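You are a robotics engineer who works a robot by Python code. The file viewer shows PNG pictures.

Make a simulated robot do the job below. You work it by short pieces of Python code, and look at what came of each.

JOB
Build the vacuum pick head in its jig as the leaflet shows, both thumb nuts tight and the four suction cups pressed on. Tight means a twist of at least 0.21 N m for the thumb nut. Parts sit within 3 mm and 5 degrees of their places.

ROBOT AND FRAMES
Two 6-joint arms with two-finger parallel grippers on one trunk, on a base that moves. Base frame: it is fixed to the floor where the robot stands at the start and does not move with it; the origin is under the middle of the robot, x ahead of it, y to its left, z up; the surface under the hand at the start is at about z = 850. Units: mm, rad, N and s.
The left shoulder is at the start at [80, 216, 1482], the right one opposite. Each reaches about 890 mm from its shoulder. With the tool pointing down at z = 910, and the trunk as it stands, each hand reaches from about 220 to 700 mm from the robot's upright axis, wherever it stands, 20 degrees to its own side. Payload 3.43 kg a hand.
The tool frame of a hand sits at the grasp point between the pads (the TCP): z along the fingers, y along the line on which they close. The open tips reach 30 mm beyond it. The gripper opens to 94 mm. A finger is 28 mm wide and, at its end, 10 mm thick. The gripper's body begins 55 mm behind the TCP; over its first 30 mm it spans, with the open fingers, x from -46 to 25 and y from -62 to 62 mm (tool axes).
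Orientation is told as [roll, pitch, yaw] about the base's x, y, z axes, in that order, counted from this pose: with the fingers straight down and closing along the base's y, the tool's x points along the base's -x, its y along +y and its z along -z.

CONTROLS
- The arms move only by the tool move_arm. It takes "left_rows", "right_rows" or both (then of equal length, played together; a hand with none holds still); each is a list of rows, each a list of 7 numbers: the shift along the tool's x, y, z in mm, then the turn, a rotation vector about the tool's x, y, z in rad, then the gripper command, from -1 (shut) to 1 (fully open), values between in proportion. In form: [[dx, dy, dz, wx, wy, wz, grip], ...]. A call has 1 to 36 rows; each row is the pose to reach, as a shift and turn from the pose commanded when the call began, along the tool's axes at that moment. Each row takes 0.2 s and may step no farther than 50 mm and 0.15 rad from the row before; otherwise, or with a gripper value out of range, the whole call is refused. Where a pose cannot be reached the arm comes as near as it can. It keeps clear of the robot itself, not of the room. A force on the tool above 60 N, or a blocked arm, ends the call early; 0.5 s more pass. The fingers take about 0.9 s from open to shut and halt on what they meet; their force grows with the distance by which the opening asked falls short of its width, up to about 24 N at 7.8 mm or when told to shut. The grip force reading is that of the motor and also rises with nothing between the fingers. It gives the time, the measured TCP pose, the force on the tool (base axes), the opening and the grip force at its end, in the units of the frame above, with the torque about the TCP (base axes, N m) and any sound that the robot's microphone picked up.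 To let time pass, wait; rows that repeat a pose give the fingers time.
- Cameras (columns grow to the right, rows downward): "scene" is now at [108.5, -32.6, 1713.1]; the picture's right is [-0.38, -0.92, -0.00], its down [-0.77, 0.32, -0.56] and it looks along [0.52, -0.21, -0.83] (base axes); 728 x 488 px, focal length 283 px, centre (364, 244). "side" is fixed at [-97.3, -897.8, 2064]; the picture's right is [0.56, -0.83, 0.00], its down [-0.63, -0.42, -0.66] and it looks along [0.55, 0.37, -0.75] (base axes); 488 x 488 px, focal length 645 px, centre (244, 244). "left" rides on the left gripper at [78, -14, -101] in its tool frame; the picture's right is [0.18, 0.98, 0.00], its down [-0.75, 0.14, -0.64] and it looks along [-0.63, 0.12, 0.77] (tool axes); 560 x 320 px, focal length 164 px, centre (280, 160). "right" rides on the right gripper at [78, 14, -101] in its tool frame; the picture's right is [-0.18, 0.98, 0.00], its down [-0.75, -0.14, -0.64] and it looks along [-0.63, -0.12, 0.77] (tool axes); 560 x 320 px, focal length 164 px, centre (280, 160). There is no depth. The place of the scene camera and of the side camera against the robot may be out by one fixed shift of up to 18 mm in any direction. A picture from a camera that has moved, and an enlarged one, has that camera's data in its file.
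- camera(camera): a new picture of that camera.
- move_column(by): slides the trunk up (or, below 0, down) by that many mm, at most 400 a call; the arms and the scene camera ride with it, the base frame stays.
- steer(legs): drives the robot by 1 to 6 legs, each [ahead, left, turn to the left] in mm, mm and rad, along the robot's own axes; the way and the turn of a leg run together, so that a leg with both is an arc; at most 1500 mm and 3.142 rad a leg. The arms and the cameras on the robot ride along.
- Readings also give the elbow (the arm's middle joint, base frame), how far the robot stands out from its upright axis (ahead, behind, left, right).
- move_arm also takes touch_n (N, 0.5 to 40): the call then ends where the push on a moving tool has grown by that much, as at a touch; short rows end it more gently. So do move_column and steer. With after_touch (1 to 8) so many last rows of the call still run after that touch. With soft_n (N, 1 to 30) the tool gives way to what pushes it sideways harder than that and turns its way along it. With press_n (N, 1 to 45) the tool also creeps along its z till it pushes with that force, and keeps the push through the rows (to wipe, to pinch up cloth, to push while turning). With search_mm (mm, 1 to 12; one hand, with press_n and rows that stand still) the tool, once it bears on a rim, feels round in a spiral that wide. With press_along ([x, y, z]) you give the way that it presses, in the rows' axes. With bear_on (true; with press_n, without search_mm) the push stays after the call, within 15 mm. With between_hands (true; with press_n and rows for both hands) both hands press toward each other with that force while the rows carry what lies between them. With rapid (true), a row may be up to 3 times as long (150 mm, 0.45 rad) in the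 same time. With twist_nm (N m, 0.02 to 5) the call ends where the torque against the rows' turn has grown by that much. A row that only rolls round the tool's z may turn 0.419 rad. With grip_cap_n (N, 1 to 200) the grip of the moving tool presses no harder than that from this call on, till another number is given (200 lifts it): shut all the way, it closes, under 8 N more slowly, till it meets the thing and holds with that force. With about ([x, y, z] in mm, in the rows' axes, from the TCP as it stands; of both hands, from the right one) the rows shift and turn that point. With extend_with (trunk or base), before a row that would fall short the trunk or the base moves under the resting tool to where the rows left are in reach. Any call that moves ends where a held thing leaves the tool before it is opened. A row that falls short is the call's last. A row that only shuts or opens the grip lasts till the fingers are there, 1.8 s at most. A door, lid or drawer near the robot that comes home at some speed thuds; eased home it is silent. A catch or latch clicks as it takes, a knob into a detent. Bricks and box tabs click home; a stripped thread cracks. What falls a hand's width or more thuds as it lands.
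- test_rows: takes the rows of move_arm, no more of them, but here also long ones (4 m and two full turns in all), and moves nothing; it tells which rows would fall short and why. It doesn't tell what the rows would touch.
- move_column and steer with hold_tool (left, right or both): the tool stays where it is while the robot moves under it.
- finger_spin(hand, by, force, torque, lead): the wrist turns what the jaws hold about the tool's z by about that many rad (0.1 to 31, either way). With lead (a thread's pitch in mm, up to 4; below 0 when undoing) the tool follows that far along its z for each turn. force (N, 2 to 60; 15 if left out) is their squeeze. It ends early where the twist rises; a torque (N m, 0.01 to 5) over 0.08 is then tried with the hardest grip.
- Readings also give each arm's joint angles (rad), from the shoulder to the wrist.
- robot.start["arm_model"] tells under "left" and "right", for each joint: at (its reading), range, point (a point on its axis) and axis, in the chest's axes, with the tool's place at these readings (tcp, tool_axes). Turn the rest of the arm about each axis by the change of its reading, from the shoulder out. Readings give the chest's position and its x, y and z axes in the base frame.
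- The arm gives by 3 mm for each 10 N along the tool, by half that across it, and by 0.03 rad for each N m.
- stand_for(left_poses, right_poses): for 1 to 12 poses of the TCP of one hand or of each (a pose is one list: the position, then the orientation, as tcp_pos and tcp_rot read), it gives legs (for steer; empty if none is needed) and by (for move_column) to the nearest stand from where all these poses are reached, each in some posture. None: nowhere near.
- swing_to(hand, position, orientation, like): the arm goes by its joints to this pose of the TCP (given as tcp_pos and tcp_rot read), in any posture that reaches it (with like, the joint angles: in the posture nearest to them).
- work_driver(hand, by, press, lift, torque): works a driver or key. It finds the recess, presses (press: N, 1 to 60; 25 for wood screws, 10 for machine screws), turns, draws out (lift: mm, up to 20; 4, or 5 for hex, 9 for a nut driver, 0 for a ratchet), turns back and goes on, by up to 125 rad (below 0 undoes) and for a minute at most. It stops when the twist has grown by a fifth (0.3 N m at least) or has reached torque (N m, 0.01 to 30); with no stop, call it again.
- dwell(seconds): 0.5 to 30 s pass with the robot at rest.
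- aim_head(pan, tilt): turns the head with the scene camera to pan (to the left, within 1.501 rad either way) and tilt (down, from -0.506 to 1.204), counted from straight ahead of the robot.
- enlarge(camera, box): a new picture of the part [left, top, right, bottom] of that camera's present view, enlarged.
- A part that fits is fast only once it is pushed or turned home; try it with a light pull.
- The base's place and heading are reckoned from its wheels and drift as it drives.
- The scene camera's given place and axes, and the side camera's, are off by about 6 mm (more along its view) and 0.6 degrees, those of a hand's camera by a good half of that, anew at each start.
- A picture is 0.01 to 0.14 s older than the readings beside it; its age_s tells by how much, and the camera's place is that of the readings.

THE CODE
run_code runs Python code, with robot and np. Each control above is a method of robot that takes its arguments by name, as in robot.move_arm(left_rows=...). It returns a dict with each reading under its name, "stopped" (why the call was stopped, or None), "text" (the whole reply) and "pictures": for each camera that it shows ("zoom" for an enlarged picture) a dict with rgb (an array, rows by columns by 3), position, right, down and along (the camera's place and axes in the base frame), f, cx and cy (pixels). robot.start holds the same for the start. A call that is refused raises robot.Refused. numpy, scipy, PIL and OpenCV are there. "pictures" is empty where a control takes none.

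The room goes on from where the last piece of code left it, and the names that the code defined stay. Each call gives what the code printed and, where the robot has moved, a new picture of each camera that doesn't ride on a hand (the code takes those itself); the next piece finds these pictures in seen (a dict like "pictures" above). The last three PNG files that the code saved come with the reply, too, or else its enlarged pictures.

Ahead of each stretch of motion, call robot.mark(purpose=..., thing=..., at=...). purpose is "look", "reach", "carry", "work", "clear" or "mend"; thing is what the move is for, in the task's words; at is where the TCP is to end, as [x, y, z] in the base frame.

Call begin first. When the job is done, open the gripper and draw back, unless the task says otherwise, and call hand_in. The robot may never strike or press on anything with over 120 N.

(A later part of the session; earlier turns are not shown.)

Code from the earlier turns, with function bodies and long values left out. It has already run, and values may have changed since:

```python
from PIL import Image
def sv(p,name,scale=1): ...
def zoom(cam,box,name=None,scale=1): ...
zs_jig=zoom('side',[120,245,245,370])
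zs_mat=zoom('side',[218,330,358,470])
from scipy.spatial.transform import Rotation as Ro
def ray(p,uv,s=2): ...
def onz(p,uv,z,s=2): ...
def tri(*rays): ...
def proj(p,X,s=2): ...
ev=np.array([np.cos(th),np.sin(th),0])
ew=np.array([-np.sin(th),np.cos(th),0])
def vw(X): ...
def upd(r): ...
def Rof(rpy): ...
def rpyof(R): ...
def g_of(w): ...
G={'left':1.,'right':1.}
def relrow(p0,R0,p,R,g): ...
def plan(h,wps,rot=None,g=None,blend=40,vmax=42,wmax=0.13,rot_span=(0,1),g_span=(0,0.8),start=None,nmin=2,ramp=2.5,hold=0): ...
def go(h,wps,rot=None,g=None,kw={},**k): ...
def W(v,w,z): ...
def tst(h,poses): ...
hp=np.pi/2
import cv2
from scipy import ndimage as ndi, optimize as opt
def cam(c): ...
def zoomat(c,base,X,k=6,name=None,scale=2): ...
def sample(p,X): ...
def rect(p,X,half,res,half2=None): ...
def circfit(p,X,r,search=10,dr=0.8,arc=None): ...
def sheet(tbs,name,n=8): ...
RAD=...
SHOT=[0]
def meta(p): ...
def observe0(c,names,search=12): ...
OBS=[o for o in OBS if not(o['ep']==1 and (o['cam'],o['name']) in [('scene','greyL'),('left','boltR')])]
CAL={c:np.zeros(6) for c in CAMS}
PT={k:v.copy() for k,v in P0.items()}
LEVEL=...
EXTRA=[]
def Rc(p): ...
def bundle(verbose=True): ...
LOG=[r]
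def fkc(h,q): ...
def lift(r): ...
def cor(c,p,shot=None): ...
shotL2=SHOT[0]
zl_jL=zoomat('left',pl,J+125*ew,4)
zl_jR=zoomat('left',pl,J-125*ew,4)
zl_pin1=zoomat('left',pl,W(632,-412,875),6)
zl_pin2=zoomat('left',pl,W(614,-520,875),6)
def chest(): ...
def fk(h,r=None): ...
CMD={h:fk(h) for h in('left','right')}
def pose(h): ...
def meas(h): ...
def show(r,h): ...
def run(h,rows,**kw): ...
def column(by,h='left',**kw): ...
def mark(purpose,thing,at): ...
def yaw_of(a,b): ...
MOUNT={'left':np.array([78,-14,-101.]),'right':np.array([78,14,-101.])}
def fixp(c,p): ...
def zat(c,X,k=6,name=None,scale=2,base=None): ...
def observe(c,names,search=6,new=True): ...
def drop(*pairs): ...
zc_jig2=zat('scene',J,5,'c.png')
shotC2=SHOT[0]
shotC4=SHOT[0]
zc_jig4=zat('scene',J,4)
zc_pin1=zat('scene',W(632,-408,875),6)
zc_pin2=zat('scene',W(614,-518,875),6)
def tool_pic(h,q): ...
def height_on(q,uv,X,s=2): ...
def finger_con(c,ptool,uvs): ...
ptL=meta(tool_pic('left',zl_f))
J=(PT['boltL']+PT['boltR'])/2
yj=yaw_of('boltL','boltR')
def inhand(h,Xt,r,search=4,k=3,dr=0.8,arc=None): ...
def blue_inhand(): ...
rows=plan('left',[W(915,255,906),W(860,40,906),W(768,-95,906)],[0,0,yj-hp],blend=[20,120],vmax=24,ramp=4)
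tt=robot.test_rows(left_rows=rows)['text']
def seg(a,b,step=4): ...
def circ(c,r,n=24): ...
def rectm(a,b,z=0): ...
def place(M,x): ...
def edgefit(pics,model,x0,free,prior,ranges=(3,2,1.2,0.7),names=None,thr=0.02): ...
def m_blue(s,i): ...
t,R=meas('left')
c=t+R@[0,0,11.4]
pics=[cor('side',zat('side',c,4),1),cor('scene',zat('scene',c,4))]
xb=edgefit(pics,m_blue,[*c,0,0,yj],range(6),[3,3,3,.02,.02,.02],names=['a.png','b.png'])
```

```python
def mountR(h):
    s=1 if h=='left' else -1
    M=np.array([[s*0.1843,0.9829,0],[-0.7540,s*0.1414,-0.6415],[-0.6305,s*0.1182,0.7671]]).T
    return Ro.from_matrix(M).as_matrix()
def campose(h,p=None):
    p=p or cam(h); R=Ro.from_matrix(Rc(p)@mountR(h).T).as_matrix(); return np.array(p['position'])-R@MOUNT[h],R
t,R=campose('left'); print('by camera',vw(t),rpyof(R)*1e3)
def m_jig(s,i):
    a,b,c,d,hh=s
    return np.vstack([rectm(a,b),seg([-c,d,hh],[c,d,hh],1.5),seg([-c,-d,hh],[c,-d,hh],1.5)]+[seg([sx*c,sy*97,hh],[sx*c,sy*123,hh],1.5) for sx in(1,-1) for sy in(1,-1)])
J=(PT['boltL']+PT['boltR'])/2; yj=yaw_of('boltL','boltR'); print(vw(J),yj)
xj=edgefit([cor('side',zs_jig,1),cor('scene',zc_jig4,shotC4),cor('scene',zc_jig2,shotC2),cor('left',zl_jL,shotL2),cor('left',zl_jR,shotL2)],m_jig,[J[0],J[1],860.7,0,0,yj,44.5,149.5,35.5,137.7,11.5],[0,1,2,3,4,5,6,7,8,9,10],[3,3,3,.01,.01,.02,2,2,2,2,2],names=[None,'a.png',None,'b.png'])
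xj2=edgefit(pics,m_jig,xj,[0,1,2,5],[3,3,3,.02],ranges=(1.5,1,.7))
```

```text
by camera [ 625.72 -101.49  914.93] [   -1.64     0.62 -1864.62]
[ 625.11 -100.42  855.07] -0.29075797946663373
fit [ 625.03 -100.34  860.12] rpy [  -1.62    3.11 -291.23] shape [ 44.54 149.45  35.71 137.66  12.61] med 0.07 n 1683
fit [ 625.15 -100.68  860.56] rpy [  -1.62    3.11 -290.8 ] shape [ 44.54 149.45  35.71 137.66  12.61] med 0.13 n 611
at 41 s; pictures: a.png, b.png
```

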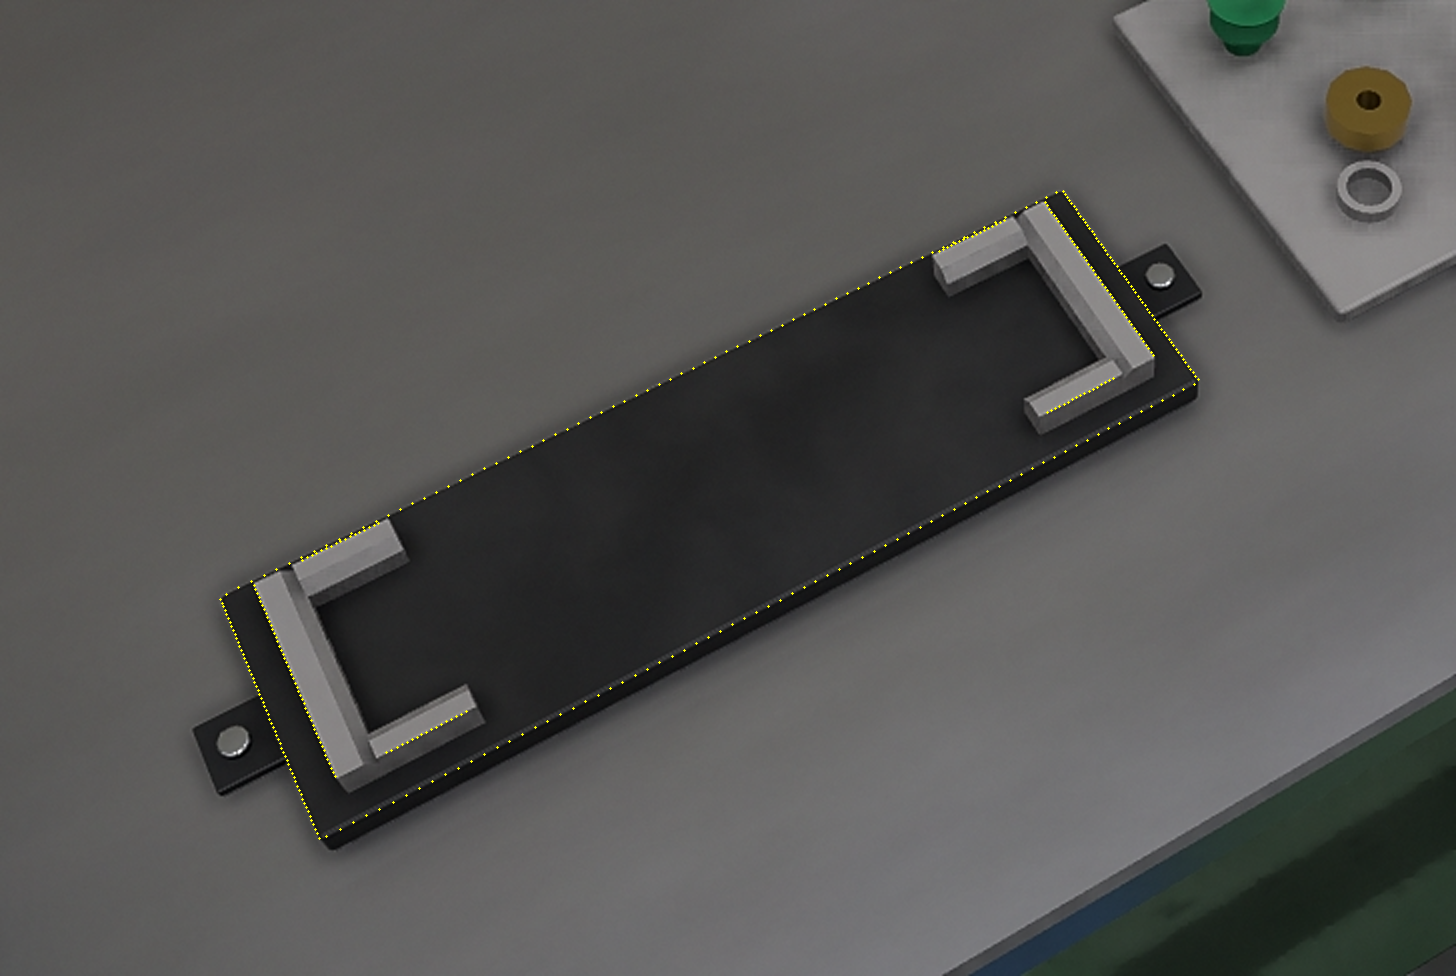

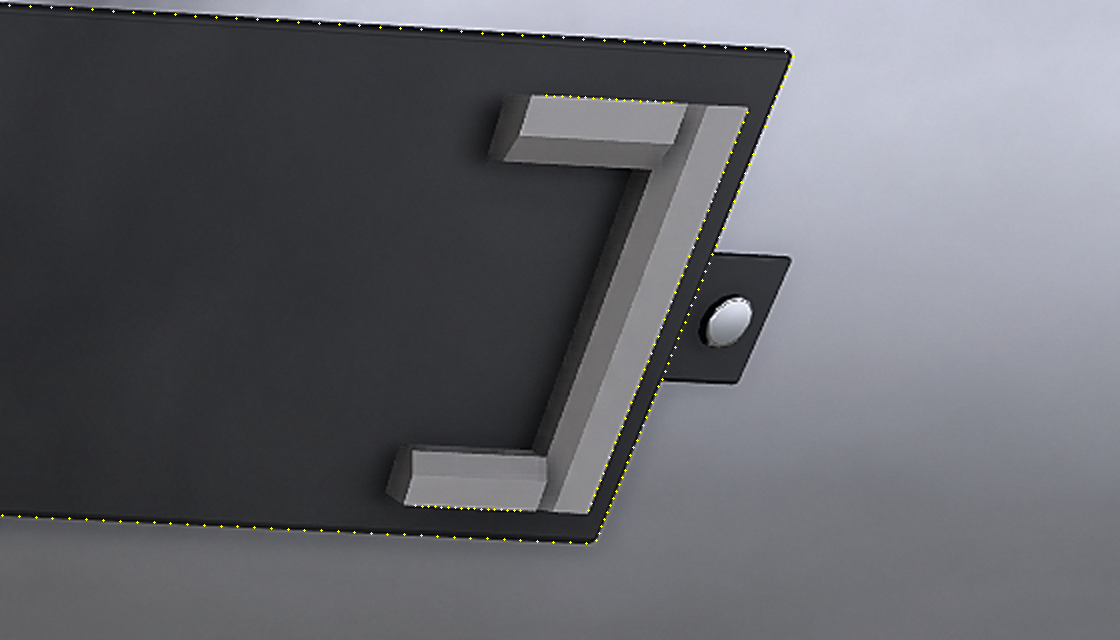

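```python
def rel(h,ds,g=None,dyaw=0):
    p0,R0=pose(h); gs=g if np.ndim(g) else [G[h] if g is None else g]*len(ds); ys=dyaw if np.ndim(dyaw) else [dyaw]*len(ds)
    return [[float(x) for x in (*(R0.T@np.array(d,float)),*(R0.T@[0,0,y]),gg)] for d,gg,y in zip(ds,gs,ys)]
d=W(-2.3,0.3,0)
rows=rel('left',[d*0.6+[0,0,-3]]+[d+[0,0,-z] for z in (7,11,14.5,17.5,20,22,23.3,24.3,25,25,25)])
r=run('left',rows,touch_n=10)
c=xb[:3]+d+[0,0,-23.8]
pics=[cor('side',zat('side',c,4),1),cor('scene',zat('scene',c,4))]
xb=edgefit(pics,m_blue,[*c,0,0,yj],range(6),[3,3,3,.02,.02,.02],names=['a.png'])
```

```text
t 43.2 stop stopped in row 11 (left hand): the force on the tool changed by as much as was asked; the commanded pose now lies on the row's line, as far along as the tool got | read [ 623.24 -100.48  893.7 ] fk [622.97 -99.97 893.33] cmd [622.97 -99.97 893.33] | rot read [    0.    -1. -1865.] fk [   -0.     0. -1865.] cmd [   -0.     0. -1865.] 
   F [0.5, 0.2, -4.0] T [-0.14, 0.06, 0.0] w 49.8 gf 23.8 lift -121.0
  > left joints allow a turn about the tool's z of: [2.094, -3.84]
  > stopped in row 11 (left hand): the force on the tool changed by as much as was asked; the commanded pose now lies on the row's line, as far along as the tool got
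fit [ 624.05 -101.86  883.97] rpy [  -5.51    1.44 -292.05] shape [] med 0.11 n 388
at 43 s; pictures: scene, side, a.png
```

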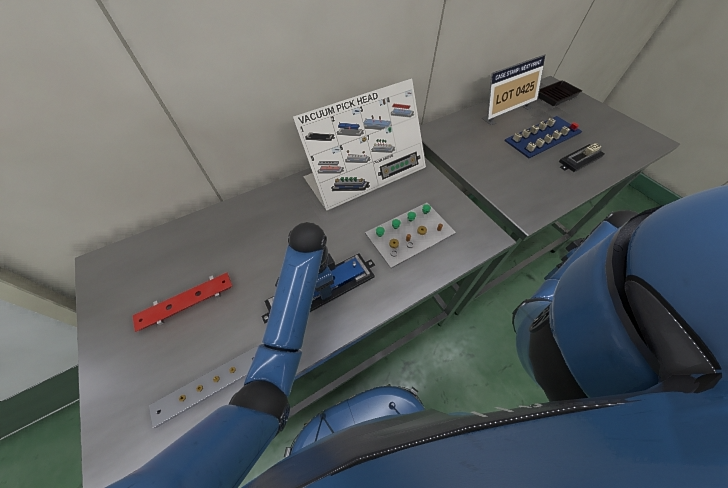

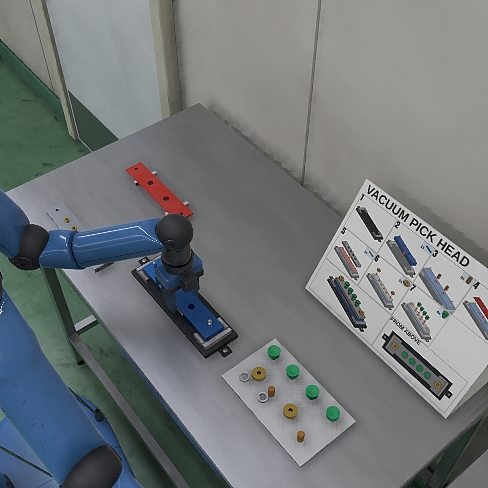

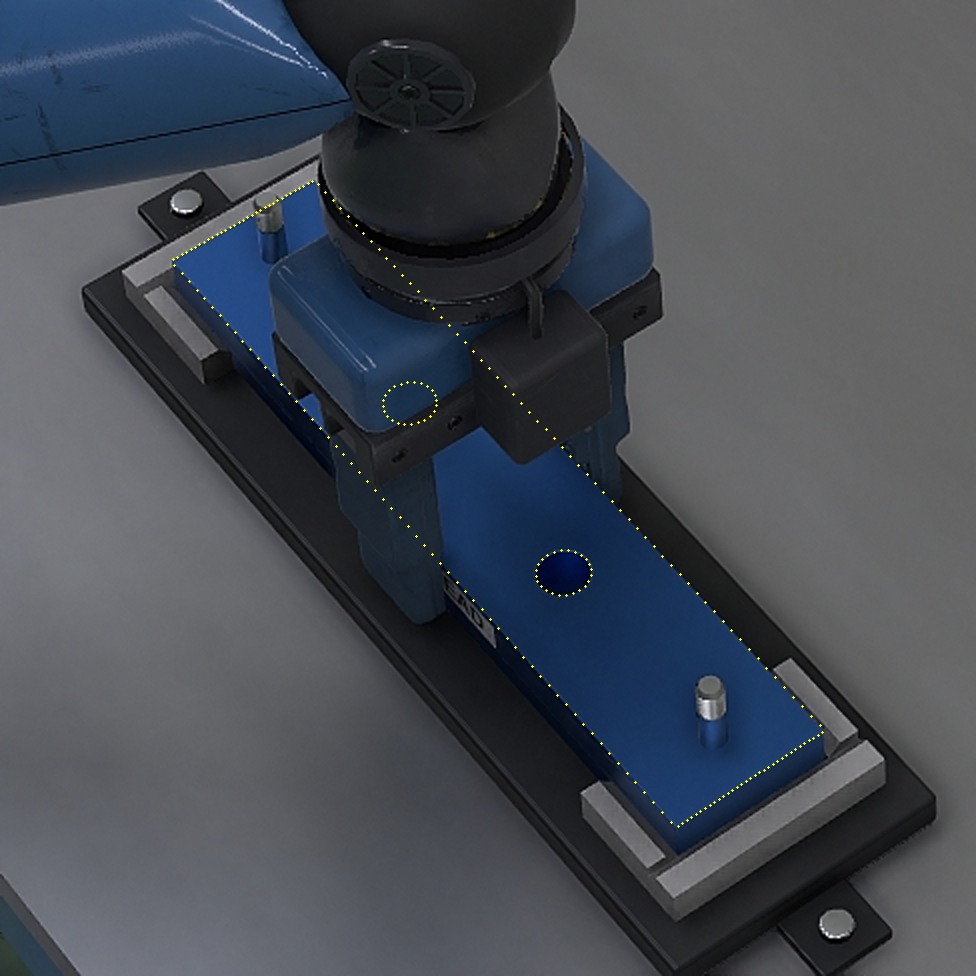

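```python
d=W(0.5,0.2,0)
r=run('left',rel('left',[d+[0,0,-z] for z in (1,2,2.5,2.5,2.5)]))
def two(c,k=4):
    return [cor('side',zat('side',c,k),1),cor('scene',zat('scene',c,k))]
pics=two(c)
xb=edgefit(pics,m_blue,[*c,0,0,yj],range(6),[3,3,3,.02,.02,.02],names=['a.png'])
xj2=edgefit(pics,m_jig,xj,[0,1,2,5],[3,3,3,.02],ranges=(2,1.5,1,.7))
```

```text
t 44.3 stop None | read [ 623.36 -100.55  893.7 ] fk [ 623.49 -100.45  893.07] cmd [623.47 -99.77 890.83] | rot read [    0.    -1. -1865.] fk [   -0.     0. -1866.] cmd [   -0.     0. -1865.] 
   F [-0.3, 1.1, 0.1] T [-0.11, 0.22, -0.03] w 49.8 gf 23.6 lift -121.0
  > left_mean force: [-0.51, 1.66, 0.62]
  > right_mean force: [0.12, -0.11, -0.6]
  > left joints allow a turn about the tool's z of: [2.094, -3.84]
fit [ 624.19 -101.83  883.86] rpy [  -5.25    0.84 -292.39] shape [] med 0.11 n 385
fit [ 625.11 -100.63  860.47] rpy [  -1.62    3.11 -291.14] shape [ 44.54 149.45  35.71 137.66  12.61] med 0.11 n 727
at 44 s; pictures: scene, side, a.png
```

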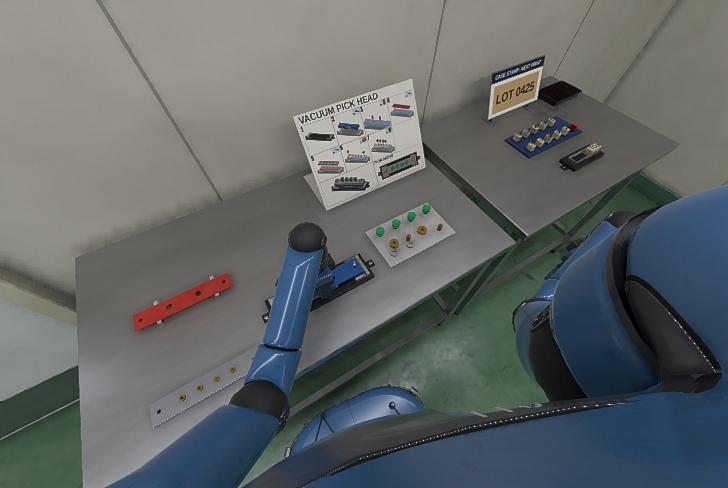

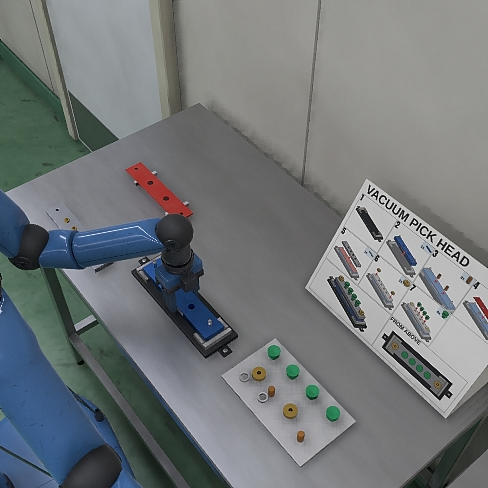

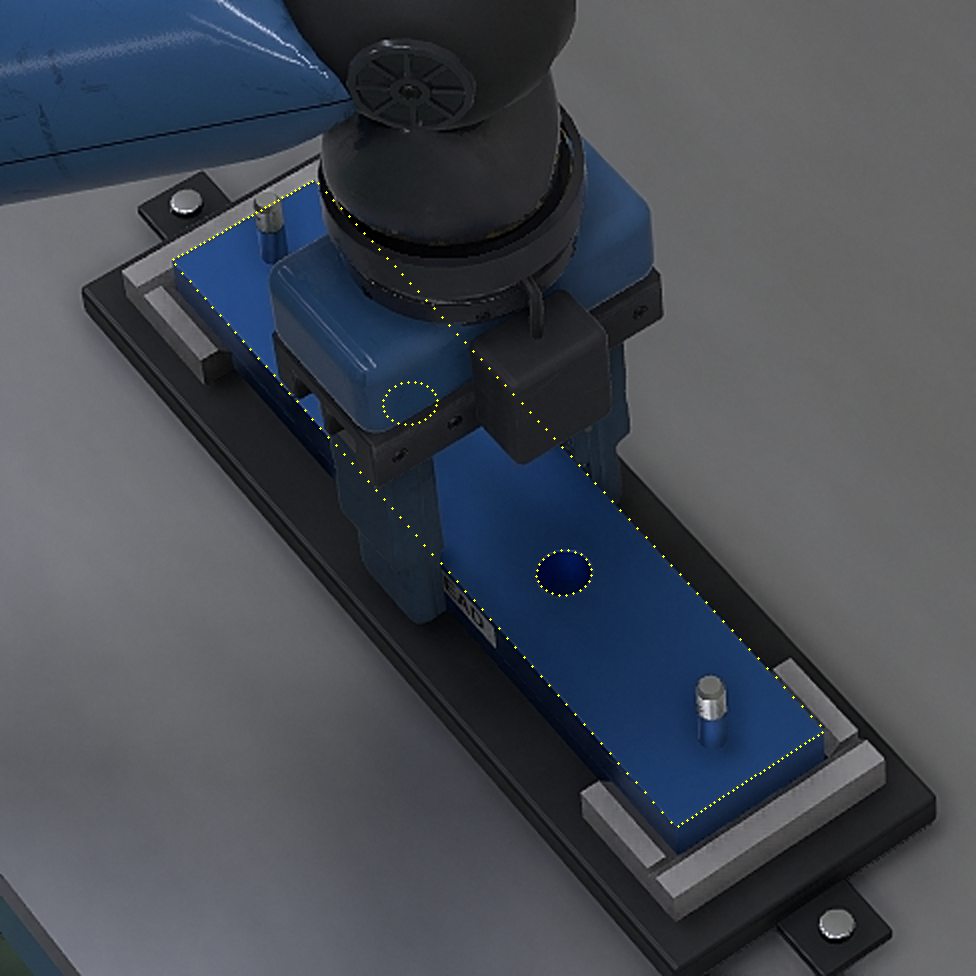

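```python
t,_=pose('left')
mark('clear','blue body in the jig',t+[0,0,75])
r=run('left',rel('left',[[0,0,1.5]]*3,g_of(66)))
r=column(75)
c=np.array([J[0],J[1],882.3])
pics=two(c)
xb=edgefit(pics,m_blue,[*c,0,0,yj],range(6),[3,3,3,.02,.02,.02],names=['a.png'])
def fixp(c,p):
    if c in MOUNT:
        q=dict(p); t,R=campose(c,p); t=0.5*fk(c)[0]+0.25*t+0.25*meas(c)[0]; q['position']=t+R@MOUNT[c]; return q
    return p
def best(h):
    p=cam(h); return campose(h,fixp(h,p))
def inhand(h,Xt,r,search=4,k=3,dr=0.8,arc=None):
    t,R=best(h); X=t+R@np.array(Xt,float); q=cor(h,zat(h,X,k)); C,rr,s,tb=circfit(q,X,r,search,dr,arc)
    return R.T@(C-t),rr,tb
uj=np.array([-np.sin(yj),np.cos(yj),0]); vj=np.array([np.cos(yj),np.sin(yj),0])
PT['h2']=c+38*uj; PT['h3']=c-38*uj; RAD['h2']=RAD['h3']=7.6; LEVEL.append(['h2','h3'])
tbs=observe('left',['h2','h3'],4)+observe('scene',['boltR','cup1','cup4','greyL','redL'],3)
sheet(tbs,'c.png'); sv(cam('left'),'b.png',2)
bundle(('h','bolt'))
for n,a,b in [('pin1',(375,407),(653,476)),('pin2',(580,722),(1122,506))]:
    print(n,vw(onz(cor('side',zs_mat,1),a,882.5)))
```

```text
t 45.6 stop None | read [ 622.63 -101.2   892.8 ] fk [ 623.67 -100.64  892.49] cmd [623.47 -99.77 892.33] | rot read [    0.    -1. -1865.] fk [    1.    -1. -1866.] cmd [   -0.     0. -1865.] 
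   F [-0.6, -1.6, 3.0] T [0.01, 0.03, 0.01] w 65.7 gf 0.1 lift -121.0
  > left_mean force: [-0.18, 0.01, 1.58]
  > right_mean force: [0.19, 0.03, 0.06]
  > left joints allow a turn about the tool's z of: [2.094, -3.84]
t 47.0 stop None | read [623.92 -99.64 964.2 ] fk [ 623.06 -100.13  964.97] cmd [623.47 -99.77 967.33] | rot read [    0.     1. -1865.] fk [   -2.     1. -1866.] cmd [   -0.     0. -1865.] 
   F [-0.6, 0.4, 0.2] T [-0.02, 0.02, 0.02] w 65.9 gf 0.0 lift -46.0
fit [ 624.   -102.11  884.34] rpy [  -6.67    5.17 -291.8 ] shape [] med 0.13 n 417
cost 35.2 rms 0.04 worst [('side', 'tipB', 1, 0.29), ('side', 'tipA', 1, 0.22), ('left', 'boltR', 8, 0.21), ('left', 'boltR', 3, 0.19)]
scene [-8.18 -0.38  7.17 -9.25 -0.73 -1.51] +- [1.09 1.03 1.69 1.03 1.05 1.18]
side [ 1.31 -6.67 18.93  1.86 -2.27 -6.31] +- [2.18 1.5  2.73 0.87 1.28 1.29]
left [ 1.83  3.94 -3.87 -4.54  3.51 -4.74] +- [0.32 0.3  0.92 0.96 1.   1.17]
right [ 0. -0.  0. -0.  0.  0.] +- [2. 2. 3. 5. 5. 5.]
ep {0: array([-0.82, -5.76, 12.19]), 1: array([-0.49, -2.54,  4.33])}
boltL [622.76  61.48 855.1 ] +- [0.59 0.62 0.66]
boltR [ 627.36 -262.37  855.1 ] +- [0.79 0.73 0.66]
h2 [622.47 -61.9  879.71] +- [0.62 0.64 0.24]
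h3 [ 623.53 -138.73  879.71] +- [0.61 0.58 0.24]
pin1 [ 638.51 -404.61  882.5 ]
pin2 [ 622.16 -513.85  882.5 ]
at 47 s; pictures: scene, side, a.png, c.png, b.png
```

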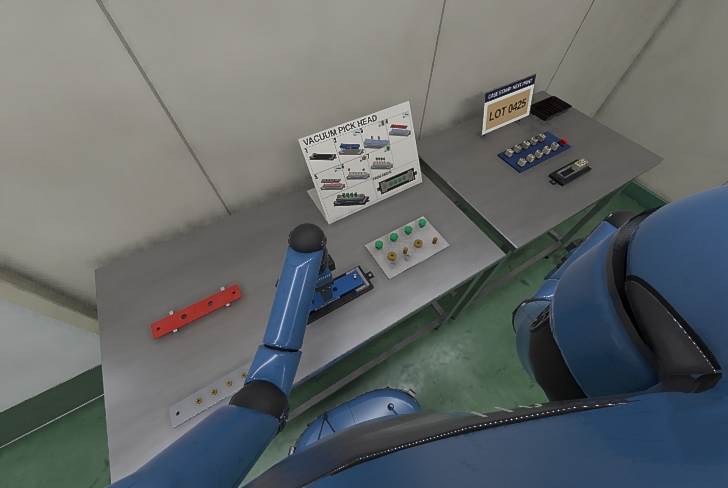

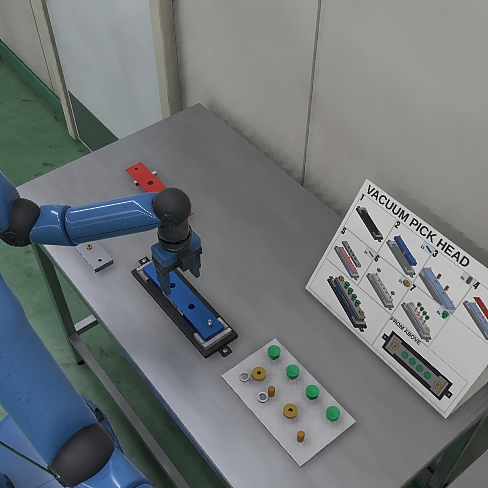

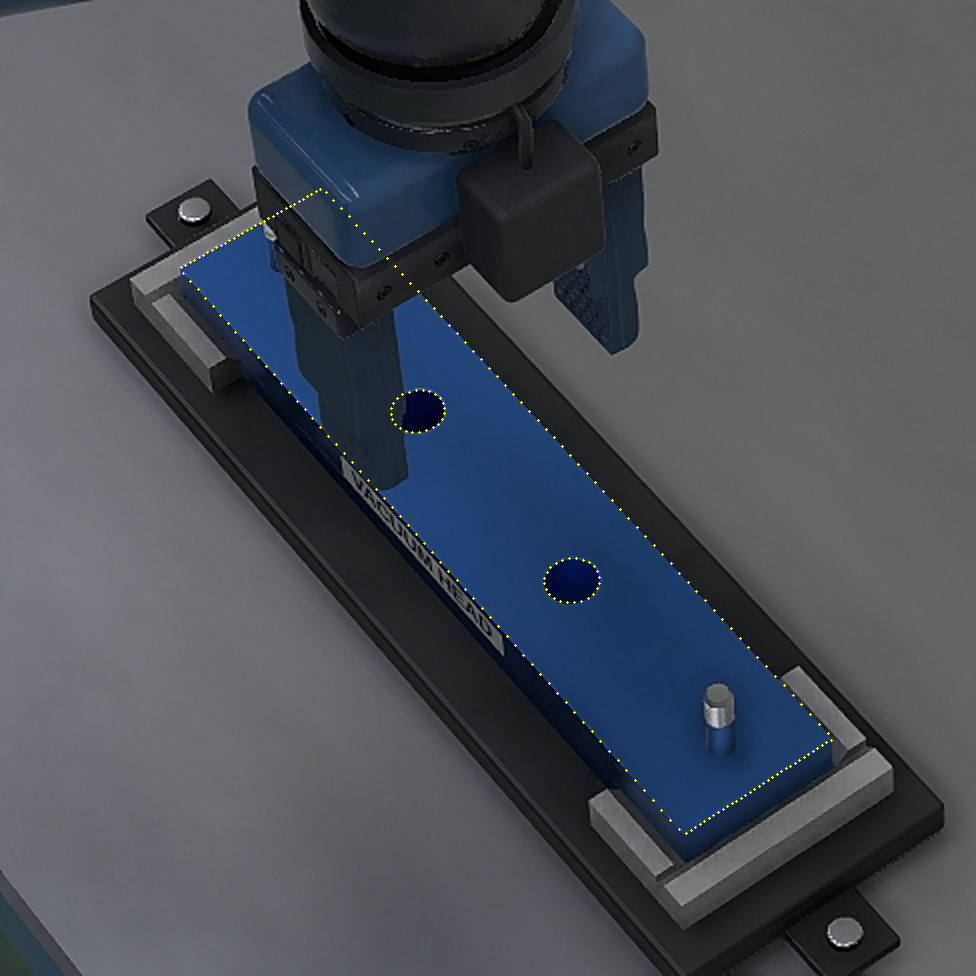

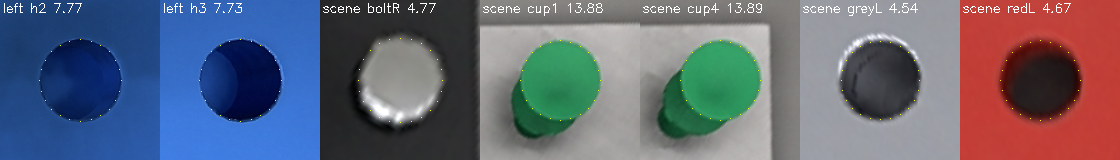

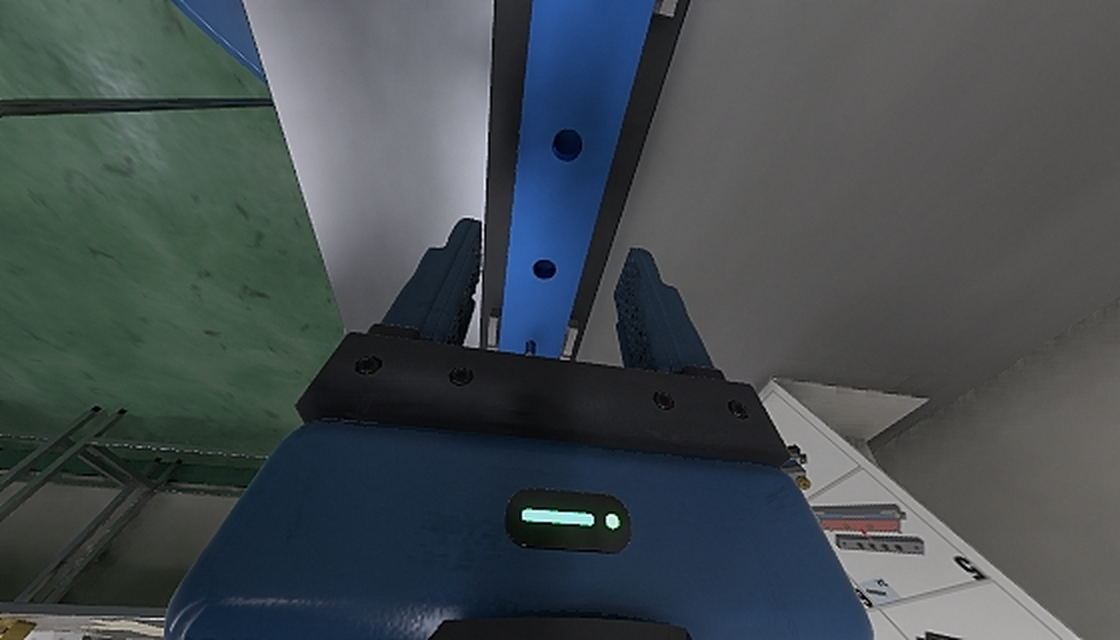

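```python
def both(lrows,rrows,**kw):
    n=max(len(lrows),len(rrows)); lrows=lrows+[lrows[-1]]*(n-len(lrows)); rrows=rrows+[rrows[-1]]*(n-len(rrows))
    tt=robot.test_rows(left_rows=lrows,right_rows=rrows)['text']; print(n,tt)
    if 'every row' not in tt: return None
    r=upd(robot.move_arm(left_rows=lrows,right_rows=rrows,**kw)); LOG.append(r)
    for h,rows in(('left',lrows),('right',rrows)):
        p,R=CMD[h]; l=np.array(rows[-1]); G[h]=l[6]
        CMD[h]=fk(h) if r.get('stopped') else (p+R@l[:3],R@Ro.from_rotvec(l[3:6]).as_matrix()); show(r,h)
    return r
CMD['left']=best('left'); CMD['right']=best('right')
RC=(PT['red2']+PT['red3'])/2; yr=yaw_of('redL','redR')
PT['pin1']=W(638.5,-404.6,882.5); PT['pin2']=W(622.2,-513.9,882.5)
mark('reach','first brown pin',PT['pin1']+[0,0,19])
l=plan('left',[[RC[0],RC[1],945]],[0,0,yr-hp],g_of(66),nmin=15)
rr=plan('right',[[*PT['pin1'][:2],945]],[0,0,yj-hp],g_of(36),nmin=15)
r=both(l,rr)
sv(cam('right'),'a.png',2); sv(cam('left'),'b.png',2)
zr_f=fixp('right',zoom('right',[225,95,345,164],'c.png',2))
```

```text
15 every row is in reach
t 50.7 stop None | read [777.28 238.73 946.1 ] fk [776.72 237.69 946.07] cmd [775.96 237.36 945.  ] | rot read [    0.    -1. -1865.] fk [    1.     0. -1865.] cmd [    0.     0. -1862.] 
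   F [-0.1, -0.6, 0.5] T [-0.01, 0.02, 0.03] w 65.9 gf 0.1 lift -46.0
  > left joints allow a turn about the tool's z of: [1.396, -4.538]
  > right joints allow a turn about the tool's z of: [1.745, -4.014]
t 50.7 stop None | read [ 637.88 -402.74  943.6 ] fk [ 638.11 -403.69  944.11] cmd [ 638.5 -404.6  945. ] | rot read [   -2.    -2. -1863.] fk [   -1.    -3. -1861.] cmd [    0.     0. -1862.] 
   F [0.8, 0.5, -0.1] T [0.02, -0.01, 0.04] w 35.2 gf 0.0 lift -46.0
  > left joints allow a turn about the tool's z of: [1.396, -4.538]
  > right joints allow a turn about the tool's z of: [1.745, -4.014]
at 51 s; pictures: scene, side, a.png, b.png, c.png
```

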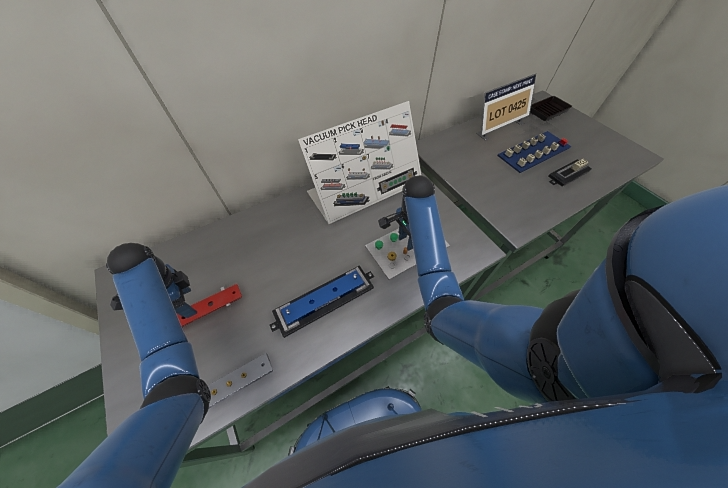

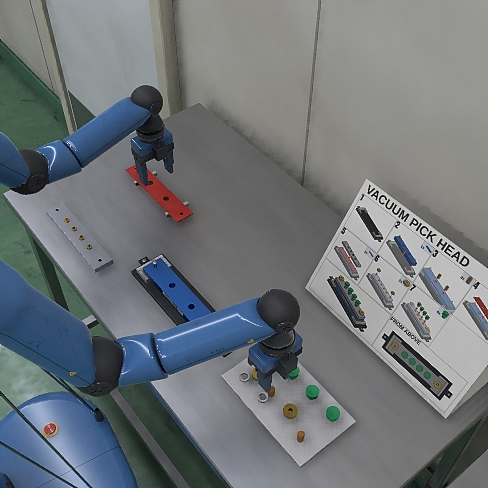

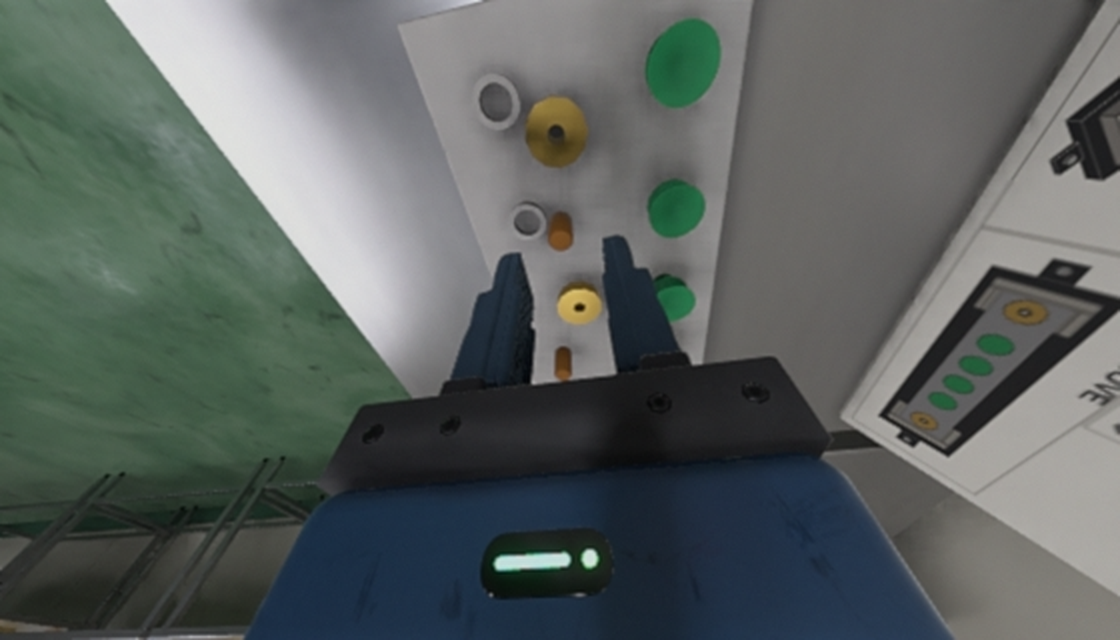

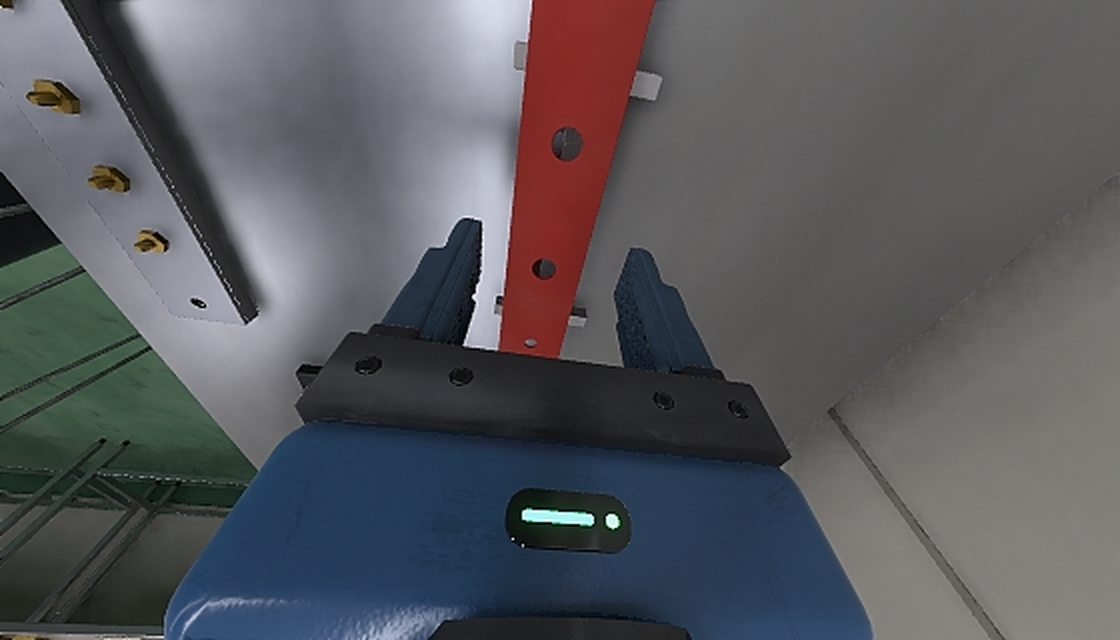

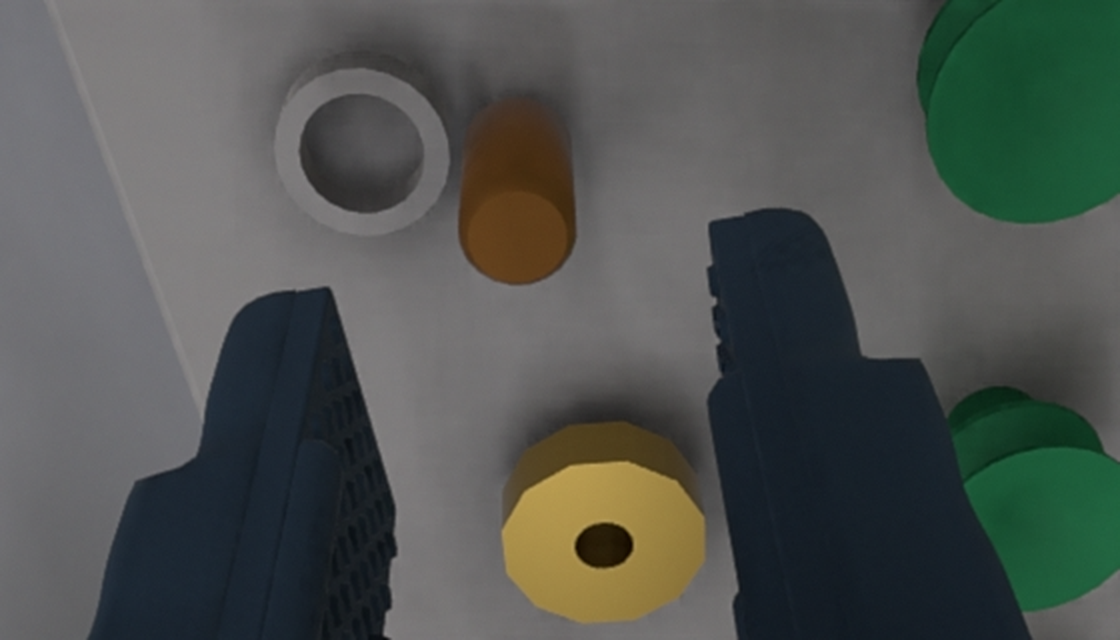

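```python
qt=cor('left',ptL); print([onz(qt,uv,30) for uv in [(249,139),(248,325),(863,248),(798,412)]])
def tool_pic(h,q):
    t,R=campose(h,q); q=dict(q); q.update(position=R.T@(q['position']-t),right=R.T@q['right'],down=R.T@q['down'],along=R.T@q['along']); return q
def finger_con2(c,ptool,uvs,Xs):
    R=Rc(ptool); pos=ptool['position']; d=np.array([[(u/2-ptool['cx'])/ptool['f'],(v/2-ptool['cy'])/ptool['f'],1] for u,v in uvs]); Xs=np.array(Xs)
    def f(P,C):
        x=C[c]; o=pos+R@x[:3]; D=(R@Ro.from_rotvec(x[3:]*1e-3).as_matrix()@d.T).T
        X=o+D*((30-o[2])/D[:,2])[:,None]
        return ((X[:,:2]-Xs)/0.35).ravel()
    return f
ptR=meta(tool_pic('right',zr_f))
EXTRA.append(finger_con2('right',ptR,[(329,287),(709,222),(395,510)],[(13.5,-18.5),(13.5,18.5),(-13.5,-18.5)]))
RAD.update(pin1=6,pin2=6); LEVEL.append(['pin1','pin2'])
PT['h2'][2]=PT['h3'][2]=883
tbs=observe('right',['cup1','cup2','nut1','nut2','ring1','ring2','pin1'],7)
tbs+=observe('scene',['h2','h3','boltL','boltR','greyR','redR','cup1','nut1','ring1','ring2'],4)
tbs+=observe('left',['red2','red3','greyR'],4)
sh=SHOT[0]; SHOT[0]=1; tbs+=observe('side',['h2','h3','pin2'],4,new=False); SHOT[0]=sh
for c,p,s,n in [('scene',zc_pin1,shotC4,'pin1'),('scene',zc_pin2,shotC4,'pin2'),('left',zl_pin1,shotL2,'pin1'),('left',zl_pin2,shotL2,'pin2')]:
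    q=cor(c,p,s); C,rr_,_,tb=circfit(q,PT[n],6,3,0.4); tbs.append((f'{c} {n} {rr_:.2f}',tb)); OBS.append(dict(cam=c,name=n,p=meta(p),uv=proj(q,C,1),ep=2,shot=s))
sheet(tbs,'a.png'); bundle(('h','pin','bolt','nut','cup','red'))
print(EXTRA[-1](PT,CAL))
```

```text
[array([ 13.37, -39.26,  30.  ]), array([-13.33, -38.95,  30.  ]), array([13.65, 39.08, 30.  ]), array([-13.03,  39.04,  30.  ])]
cost 55.7 rms 0.05 worst [('side', 'tipB', 1, 0.31), ('right', 'pin1', 18, 0.3), ('scene', 'pin1', 12, 0.25), ('left', 'pin1', 8, 0.25)]
scene [-9.8   0.49  5.91 -9.77  1.05  1.21] +- [0.85 0.96 0.98 1.   0.85 0.79]
side [-2.31 -5.93 17.63  1.84 -0.18 -3.77] +- [1.84 1.41 1.69 0.83 1.11 0.98]
left [ 2.36  3.94 -4.24 -4.54  1.63 -2.18] +- [0.3  0.29 0.61 0.93 0.76 0.83]
right [-1.73  0.09 -2.17  2.98 -2.39 -0.04] +- [0.61 0.51 0.69 3.09 3.48 2.5 ]
ep {0: array([-0.23, -4.52, 12.1 ]), 1: array([-0.5 , -1.78,  4.27])}
boltL [622.34  62.81 855.27] +- [0.38 0.4  0.58]
boltR [ 625.86 -261.14  855.27] +- [0.41 0.43 0.58]
cup1 [ 696.59 -338.19  882.8 ] +- [0.4  0.43 0.56]
cup2 [ 697.28 -398.23  882.8 ] +- [0.43 0.48 0.56]
cup3 [ 697.94 -458.15  882.79] +- [0.47 0.52 0.56]
cup4 [ 698.56 -518.04  882.8 ] +- [0.51 0.57 0.57]
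h2 [623.12 -61.68 882.54] +- [0.35 0.37 0.57]
h3 [ 623.98 -137.62  882.54] +- [0.36 0.38 0.57]
nut1 [ 642.5  -355.18  872.03] +- [0.42 0.45 0.56]
nut2 [ 639.57 -458.97  872.03] +- [0.48 0.53 0.57]
pin1 [ 636.27 -403.41  882.82] +- [0.45 0.5  0.59]
pin2 [ 619.44 -512.69  882.85] +- [0.53 0.58 0.59]
red2 [775.73 276.18 863.8 ] +- [0.36 0.41 0.47]
red3 [776.56 200.24 863.79] +- [0.33 0.38 0.47]
redL [774.96 346.08 863.77] +- [0.4  0.45 0.47]
redR [777.3  130.27 863.77] +- [0.32 0.35 0.48]
[ 0.09  0.44 -0.02 -0.17 -0.3   0.47]
at 51 s; pictures: a.png
```

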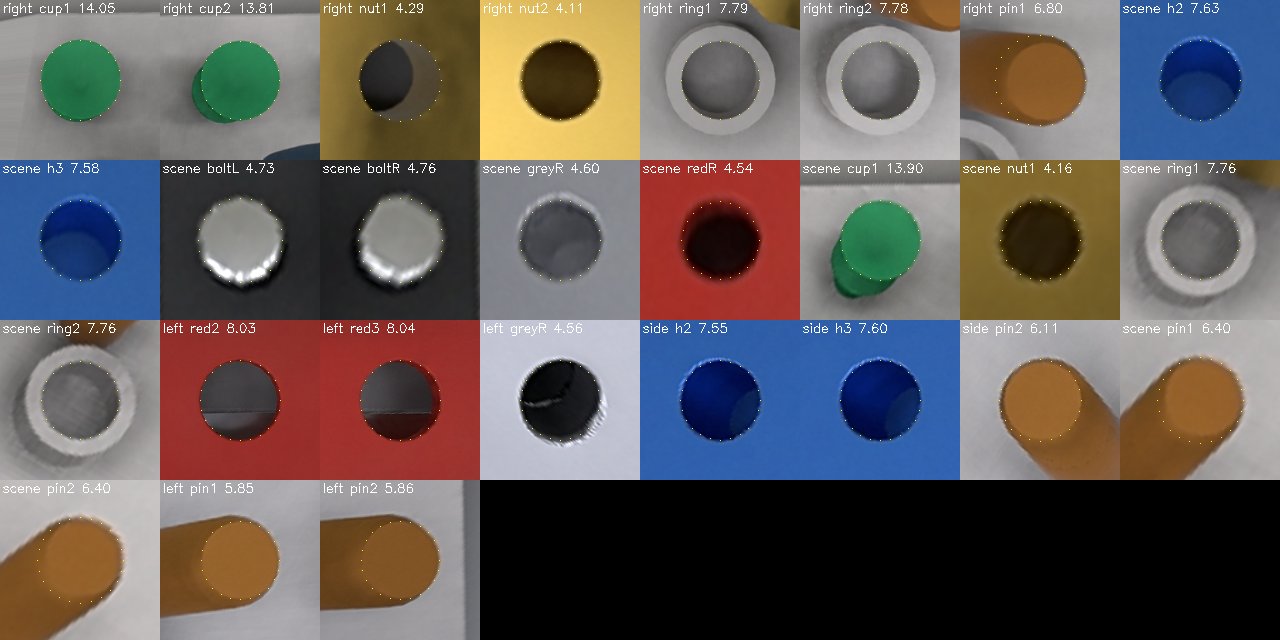

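```python
RAD.update(pin1=5.85,pin2=5.85); tbs=[]
OBS[:]=[o for o in OBS if not(o['name'].startswith('pin') and o['cam'] in('scene','right','side'))]
def facefit(q,X,r):
    """centre of a pin's bright top face, by its inner (near) arc and fixed radius"""
    d=q['position']-X; a=np.arctan2(-(d@ev),-(d@ew))
    return circfit(q,X,r,1.2,0,arc=(a-1.5,a+1.5))
zr_p=zat('right',PT['pin1']-[0,0,12],6); zs_p=zat('side',PT['pin2'],6)
for c,p,s,n in [('scene',zc_pin1,shotC4,'pin1'),('scene',zc_pin2,shotC4,'pin2'),('right',zr_p,18,'pin1'),('side',zs_p,1,'pin2'),('side',zs_mat,1,'pin1')]:
    q=cor(c,p,s); C,rr_,_,tb=facefit(q,PT[n],5.85); tbs.append((f'{c} {n} {rr_:.2f}',tb)); OBS.append(dict(cam=c,name=n,p=meta(p),uv=proj(q,C,1),ep=0 if c=='side' else 2,shot=s))
sheet(tbs,'a.png'); bundle(('h','pin'))
def m_cyl(pics,X):
    def m(s,i):
        r,L=s; d=pics[i]['position']-X; a=np.arctan2(d[1],d[0]); n=np.array([-np.sin(a),np.cos(a),0])
        cb=circ([0,0,-L],r,48); cb=cb[(cb[:,:2]@d[:2])>0.3*r*np.linalg.norm(d[:2])]
        return np.vstack([circ([0,0,0],5.85),seg(n*r-[0,0,3],n*r-[0,0,22],1),seg(-n*r-[0,0,3],-n*r-[0,0,22],1),cb])
    return m
pics=[cor('left',zl_pin2,shotL2),cor('side',zs_p,1),cor('scene',zc_pin2,shotC4)]
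x=edgefit(pics,m_cyl(pics,PT['pin2']),[*PT['pin2'],0,0,0,7,26],[0,1,2,6,7],[1,1,1,1,3],names=['b.png'])
q=cor('scene',zat('scene',PT['h3'],6),19)
x=edgefit([q],lambda s,i:np.vstack([circ([0,0,0],7.6),circ([0,0,-s[0]],7.6,48)[np.r_[0:5,39:48]]]),[*PT['h3'],0,0,0,13.6],[0,1,6],[1,1,3],ranges=(1,0.7,0.5))
```

```text
cost 67.2 rms 0.09 worst [('scene', 'pin2', 12, 0.99), ('left', 'pin2', 8, 0.37), ('side', 'tipB', 1, 0.3), ('side', 'tipA', 1, 0.23)]
scene [-10.28   0.59   5.49  -9.61   1.62   1.09] +- [0.85 0.96 0.98 1.   0.85 0.79]
side [-1.84 -6.12 17.46  1.66 -0.45 -3.63] +- [1.83 1.41 1.69 0.83 1.1  0.98]
left [ 2.37  4.   -4.3  -4.29  1.53 -2.14] +- [0.29 0.29 0.6  0.92 0.76 0.83]
right [-1.64 -0.21 -2.22  1.03 -2.94 -0.18] +- [0.6  0.5  0.69 3.01 3.45 2.44]
ep {0: array([-0.15, -4.4 , 12.11]), 1: array([-0.47, -1.75,  4.33])}
h2 [623.12 -61.63 882.53] +- [0.35 0.37 0.57]
h3 [ 623.99 -137.59  882.54] +- [0.36 0.38 0.56]
pin1 [ 636.3  -403.82  882.96] +- [0.45 0.49 0.57]
pin2 [ 619.56 -512.69  882.91] +- [0.54 0.58 0.58]
fit [ 619.48 -513.11  883.08] rpy [0. 0. 0.] shape [ 6.89 24.61] med 0.07 n 236
fit [ 623.99 -137.69  882.54] rpy [0. 0. 0.] shape [13.41] med 0.04 n 37
at 51 s; pictures: a.png, b.png
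```

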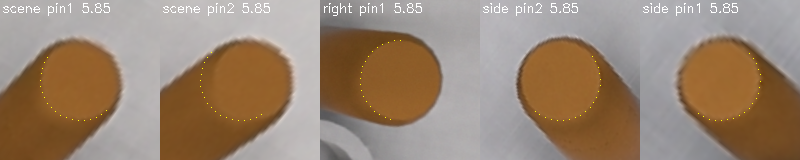

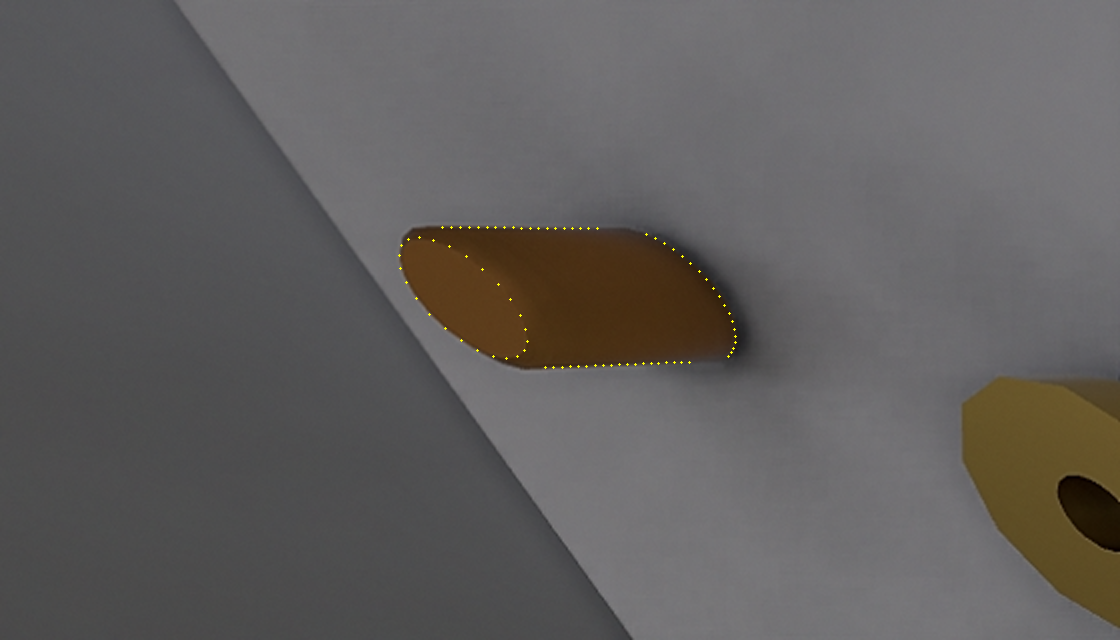

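```python
drop((12,'pin2'))
def sync(h): CMD[h]=best(h)
def grasp(h,X,rot=None,gopen=None,vmax=18):
    rows=plan(h,[X],rot,gopen,vmax=vmax)
    return run(h,rows+[rows[-1][:6]+[-1]])
def pin_inhand(name=None):
    t,R=best('right'); X=t+R@[0,0,19.5]; pics=[cor('right',zat('right',X-[0,0,12],4))]
    x=edgefit(pics,m_cyl(pics,X),[*X,0,0,0,6.92,24.7],[0,1,2],[2,2,1],names=[name]); print('pin top in hand',R.T@(x[:3]-t)); return x
sync('right'); X=[*PT['pin1'][:2],902.4]
mark('reach','first brown pin',X)
r=grasp('right',X,[0,0,yj-hp],g_of(28))
x=pin_inhand('a.png')
if 11<r['right_grip_width']<15:
    H=PT['h2']; mark('carry','first brown pin into the left hole',[H[0],H[1],914.5])
    r=go('right',[[X[0],X[1],968],[H[0],H[1],968],[H[0],H[1],935]],blend=[45,60],vmax=36)
    x=pin_inhand('b.png'); zat('side',H+[0,0,20],6,'c.png')
```

```text
t 52.4 stop None | read [ 636.33 -404.48  902.6 ] fk [ 636.09 -404.03  902.63] cmd [ 636.3  -403.82  902.4 ] | rot read [   -1.     3. -1864.] fk [   -1.     3. -1862.] cmd [    0.     0. -1862.] 
   F [-0.3, 0.3, 0.4] T [-0.01, -0.02, -0.01] w 13.0 gf 23.7 lift -46.0
  > right joints allow a turn about the tool's z of: [1.745, -4.014]
fit [ 635.91 -404.15  883.38] rpy [0. 0. 0.] shape [ 6.92 24.7 ] med 0.07 n 63
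pin top in hand [ 0.17 -0.05 19.5 ]
t 55.7 stop None | read [623.54 -63.8  937.6 ] fk [623.91 -64.28 936.97] cmd [623.12 -61.63 935.  ] | rot read [   -1.     3. -1864.] fk [    2.     4. -1864.] cmd [    0.     0. -1862.] 
   F [0.2, -0.1, -0.3] T [0.02, -0.04, 0.0] w 13.0 gf 24.2 lift -46.0
  > right joints allow a turn about the tool's z of: [1.047, -4.887]
fit [623.89 -64.21 917.13] rpy [0. 0. 0.] shape [ 6.92 24.7 ] med 0.08 n 69
pin top in hand [ 0.09 -0.08 19.92]
at 56 s; pictures: scene, side, a.png, b.png, c.png
```

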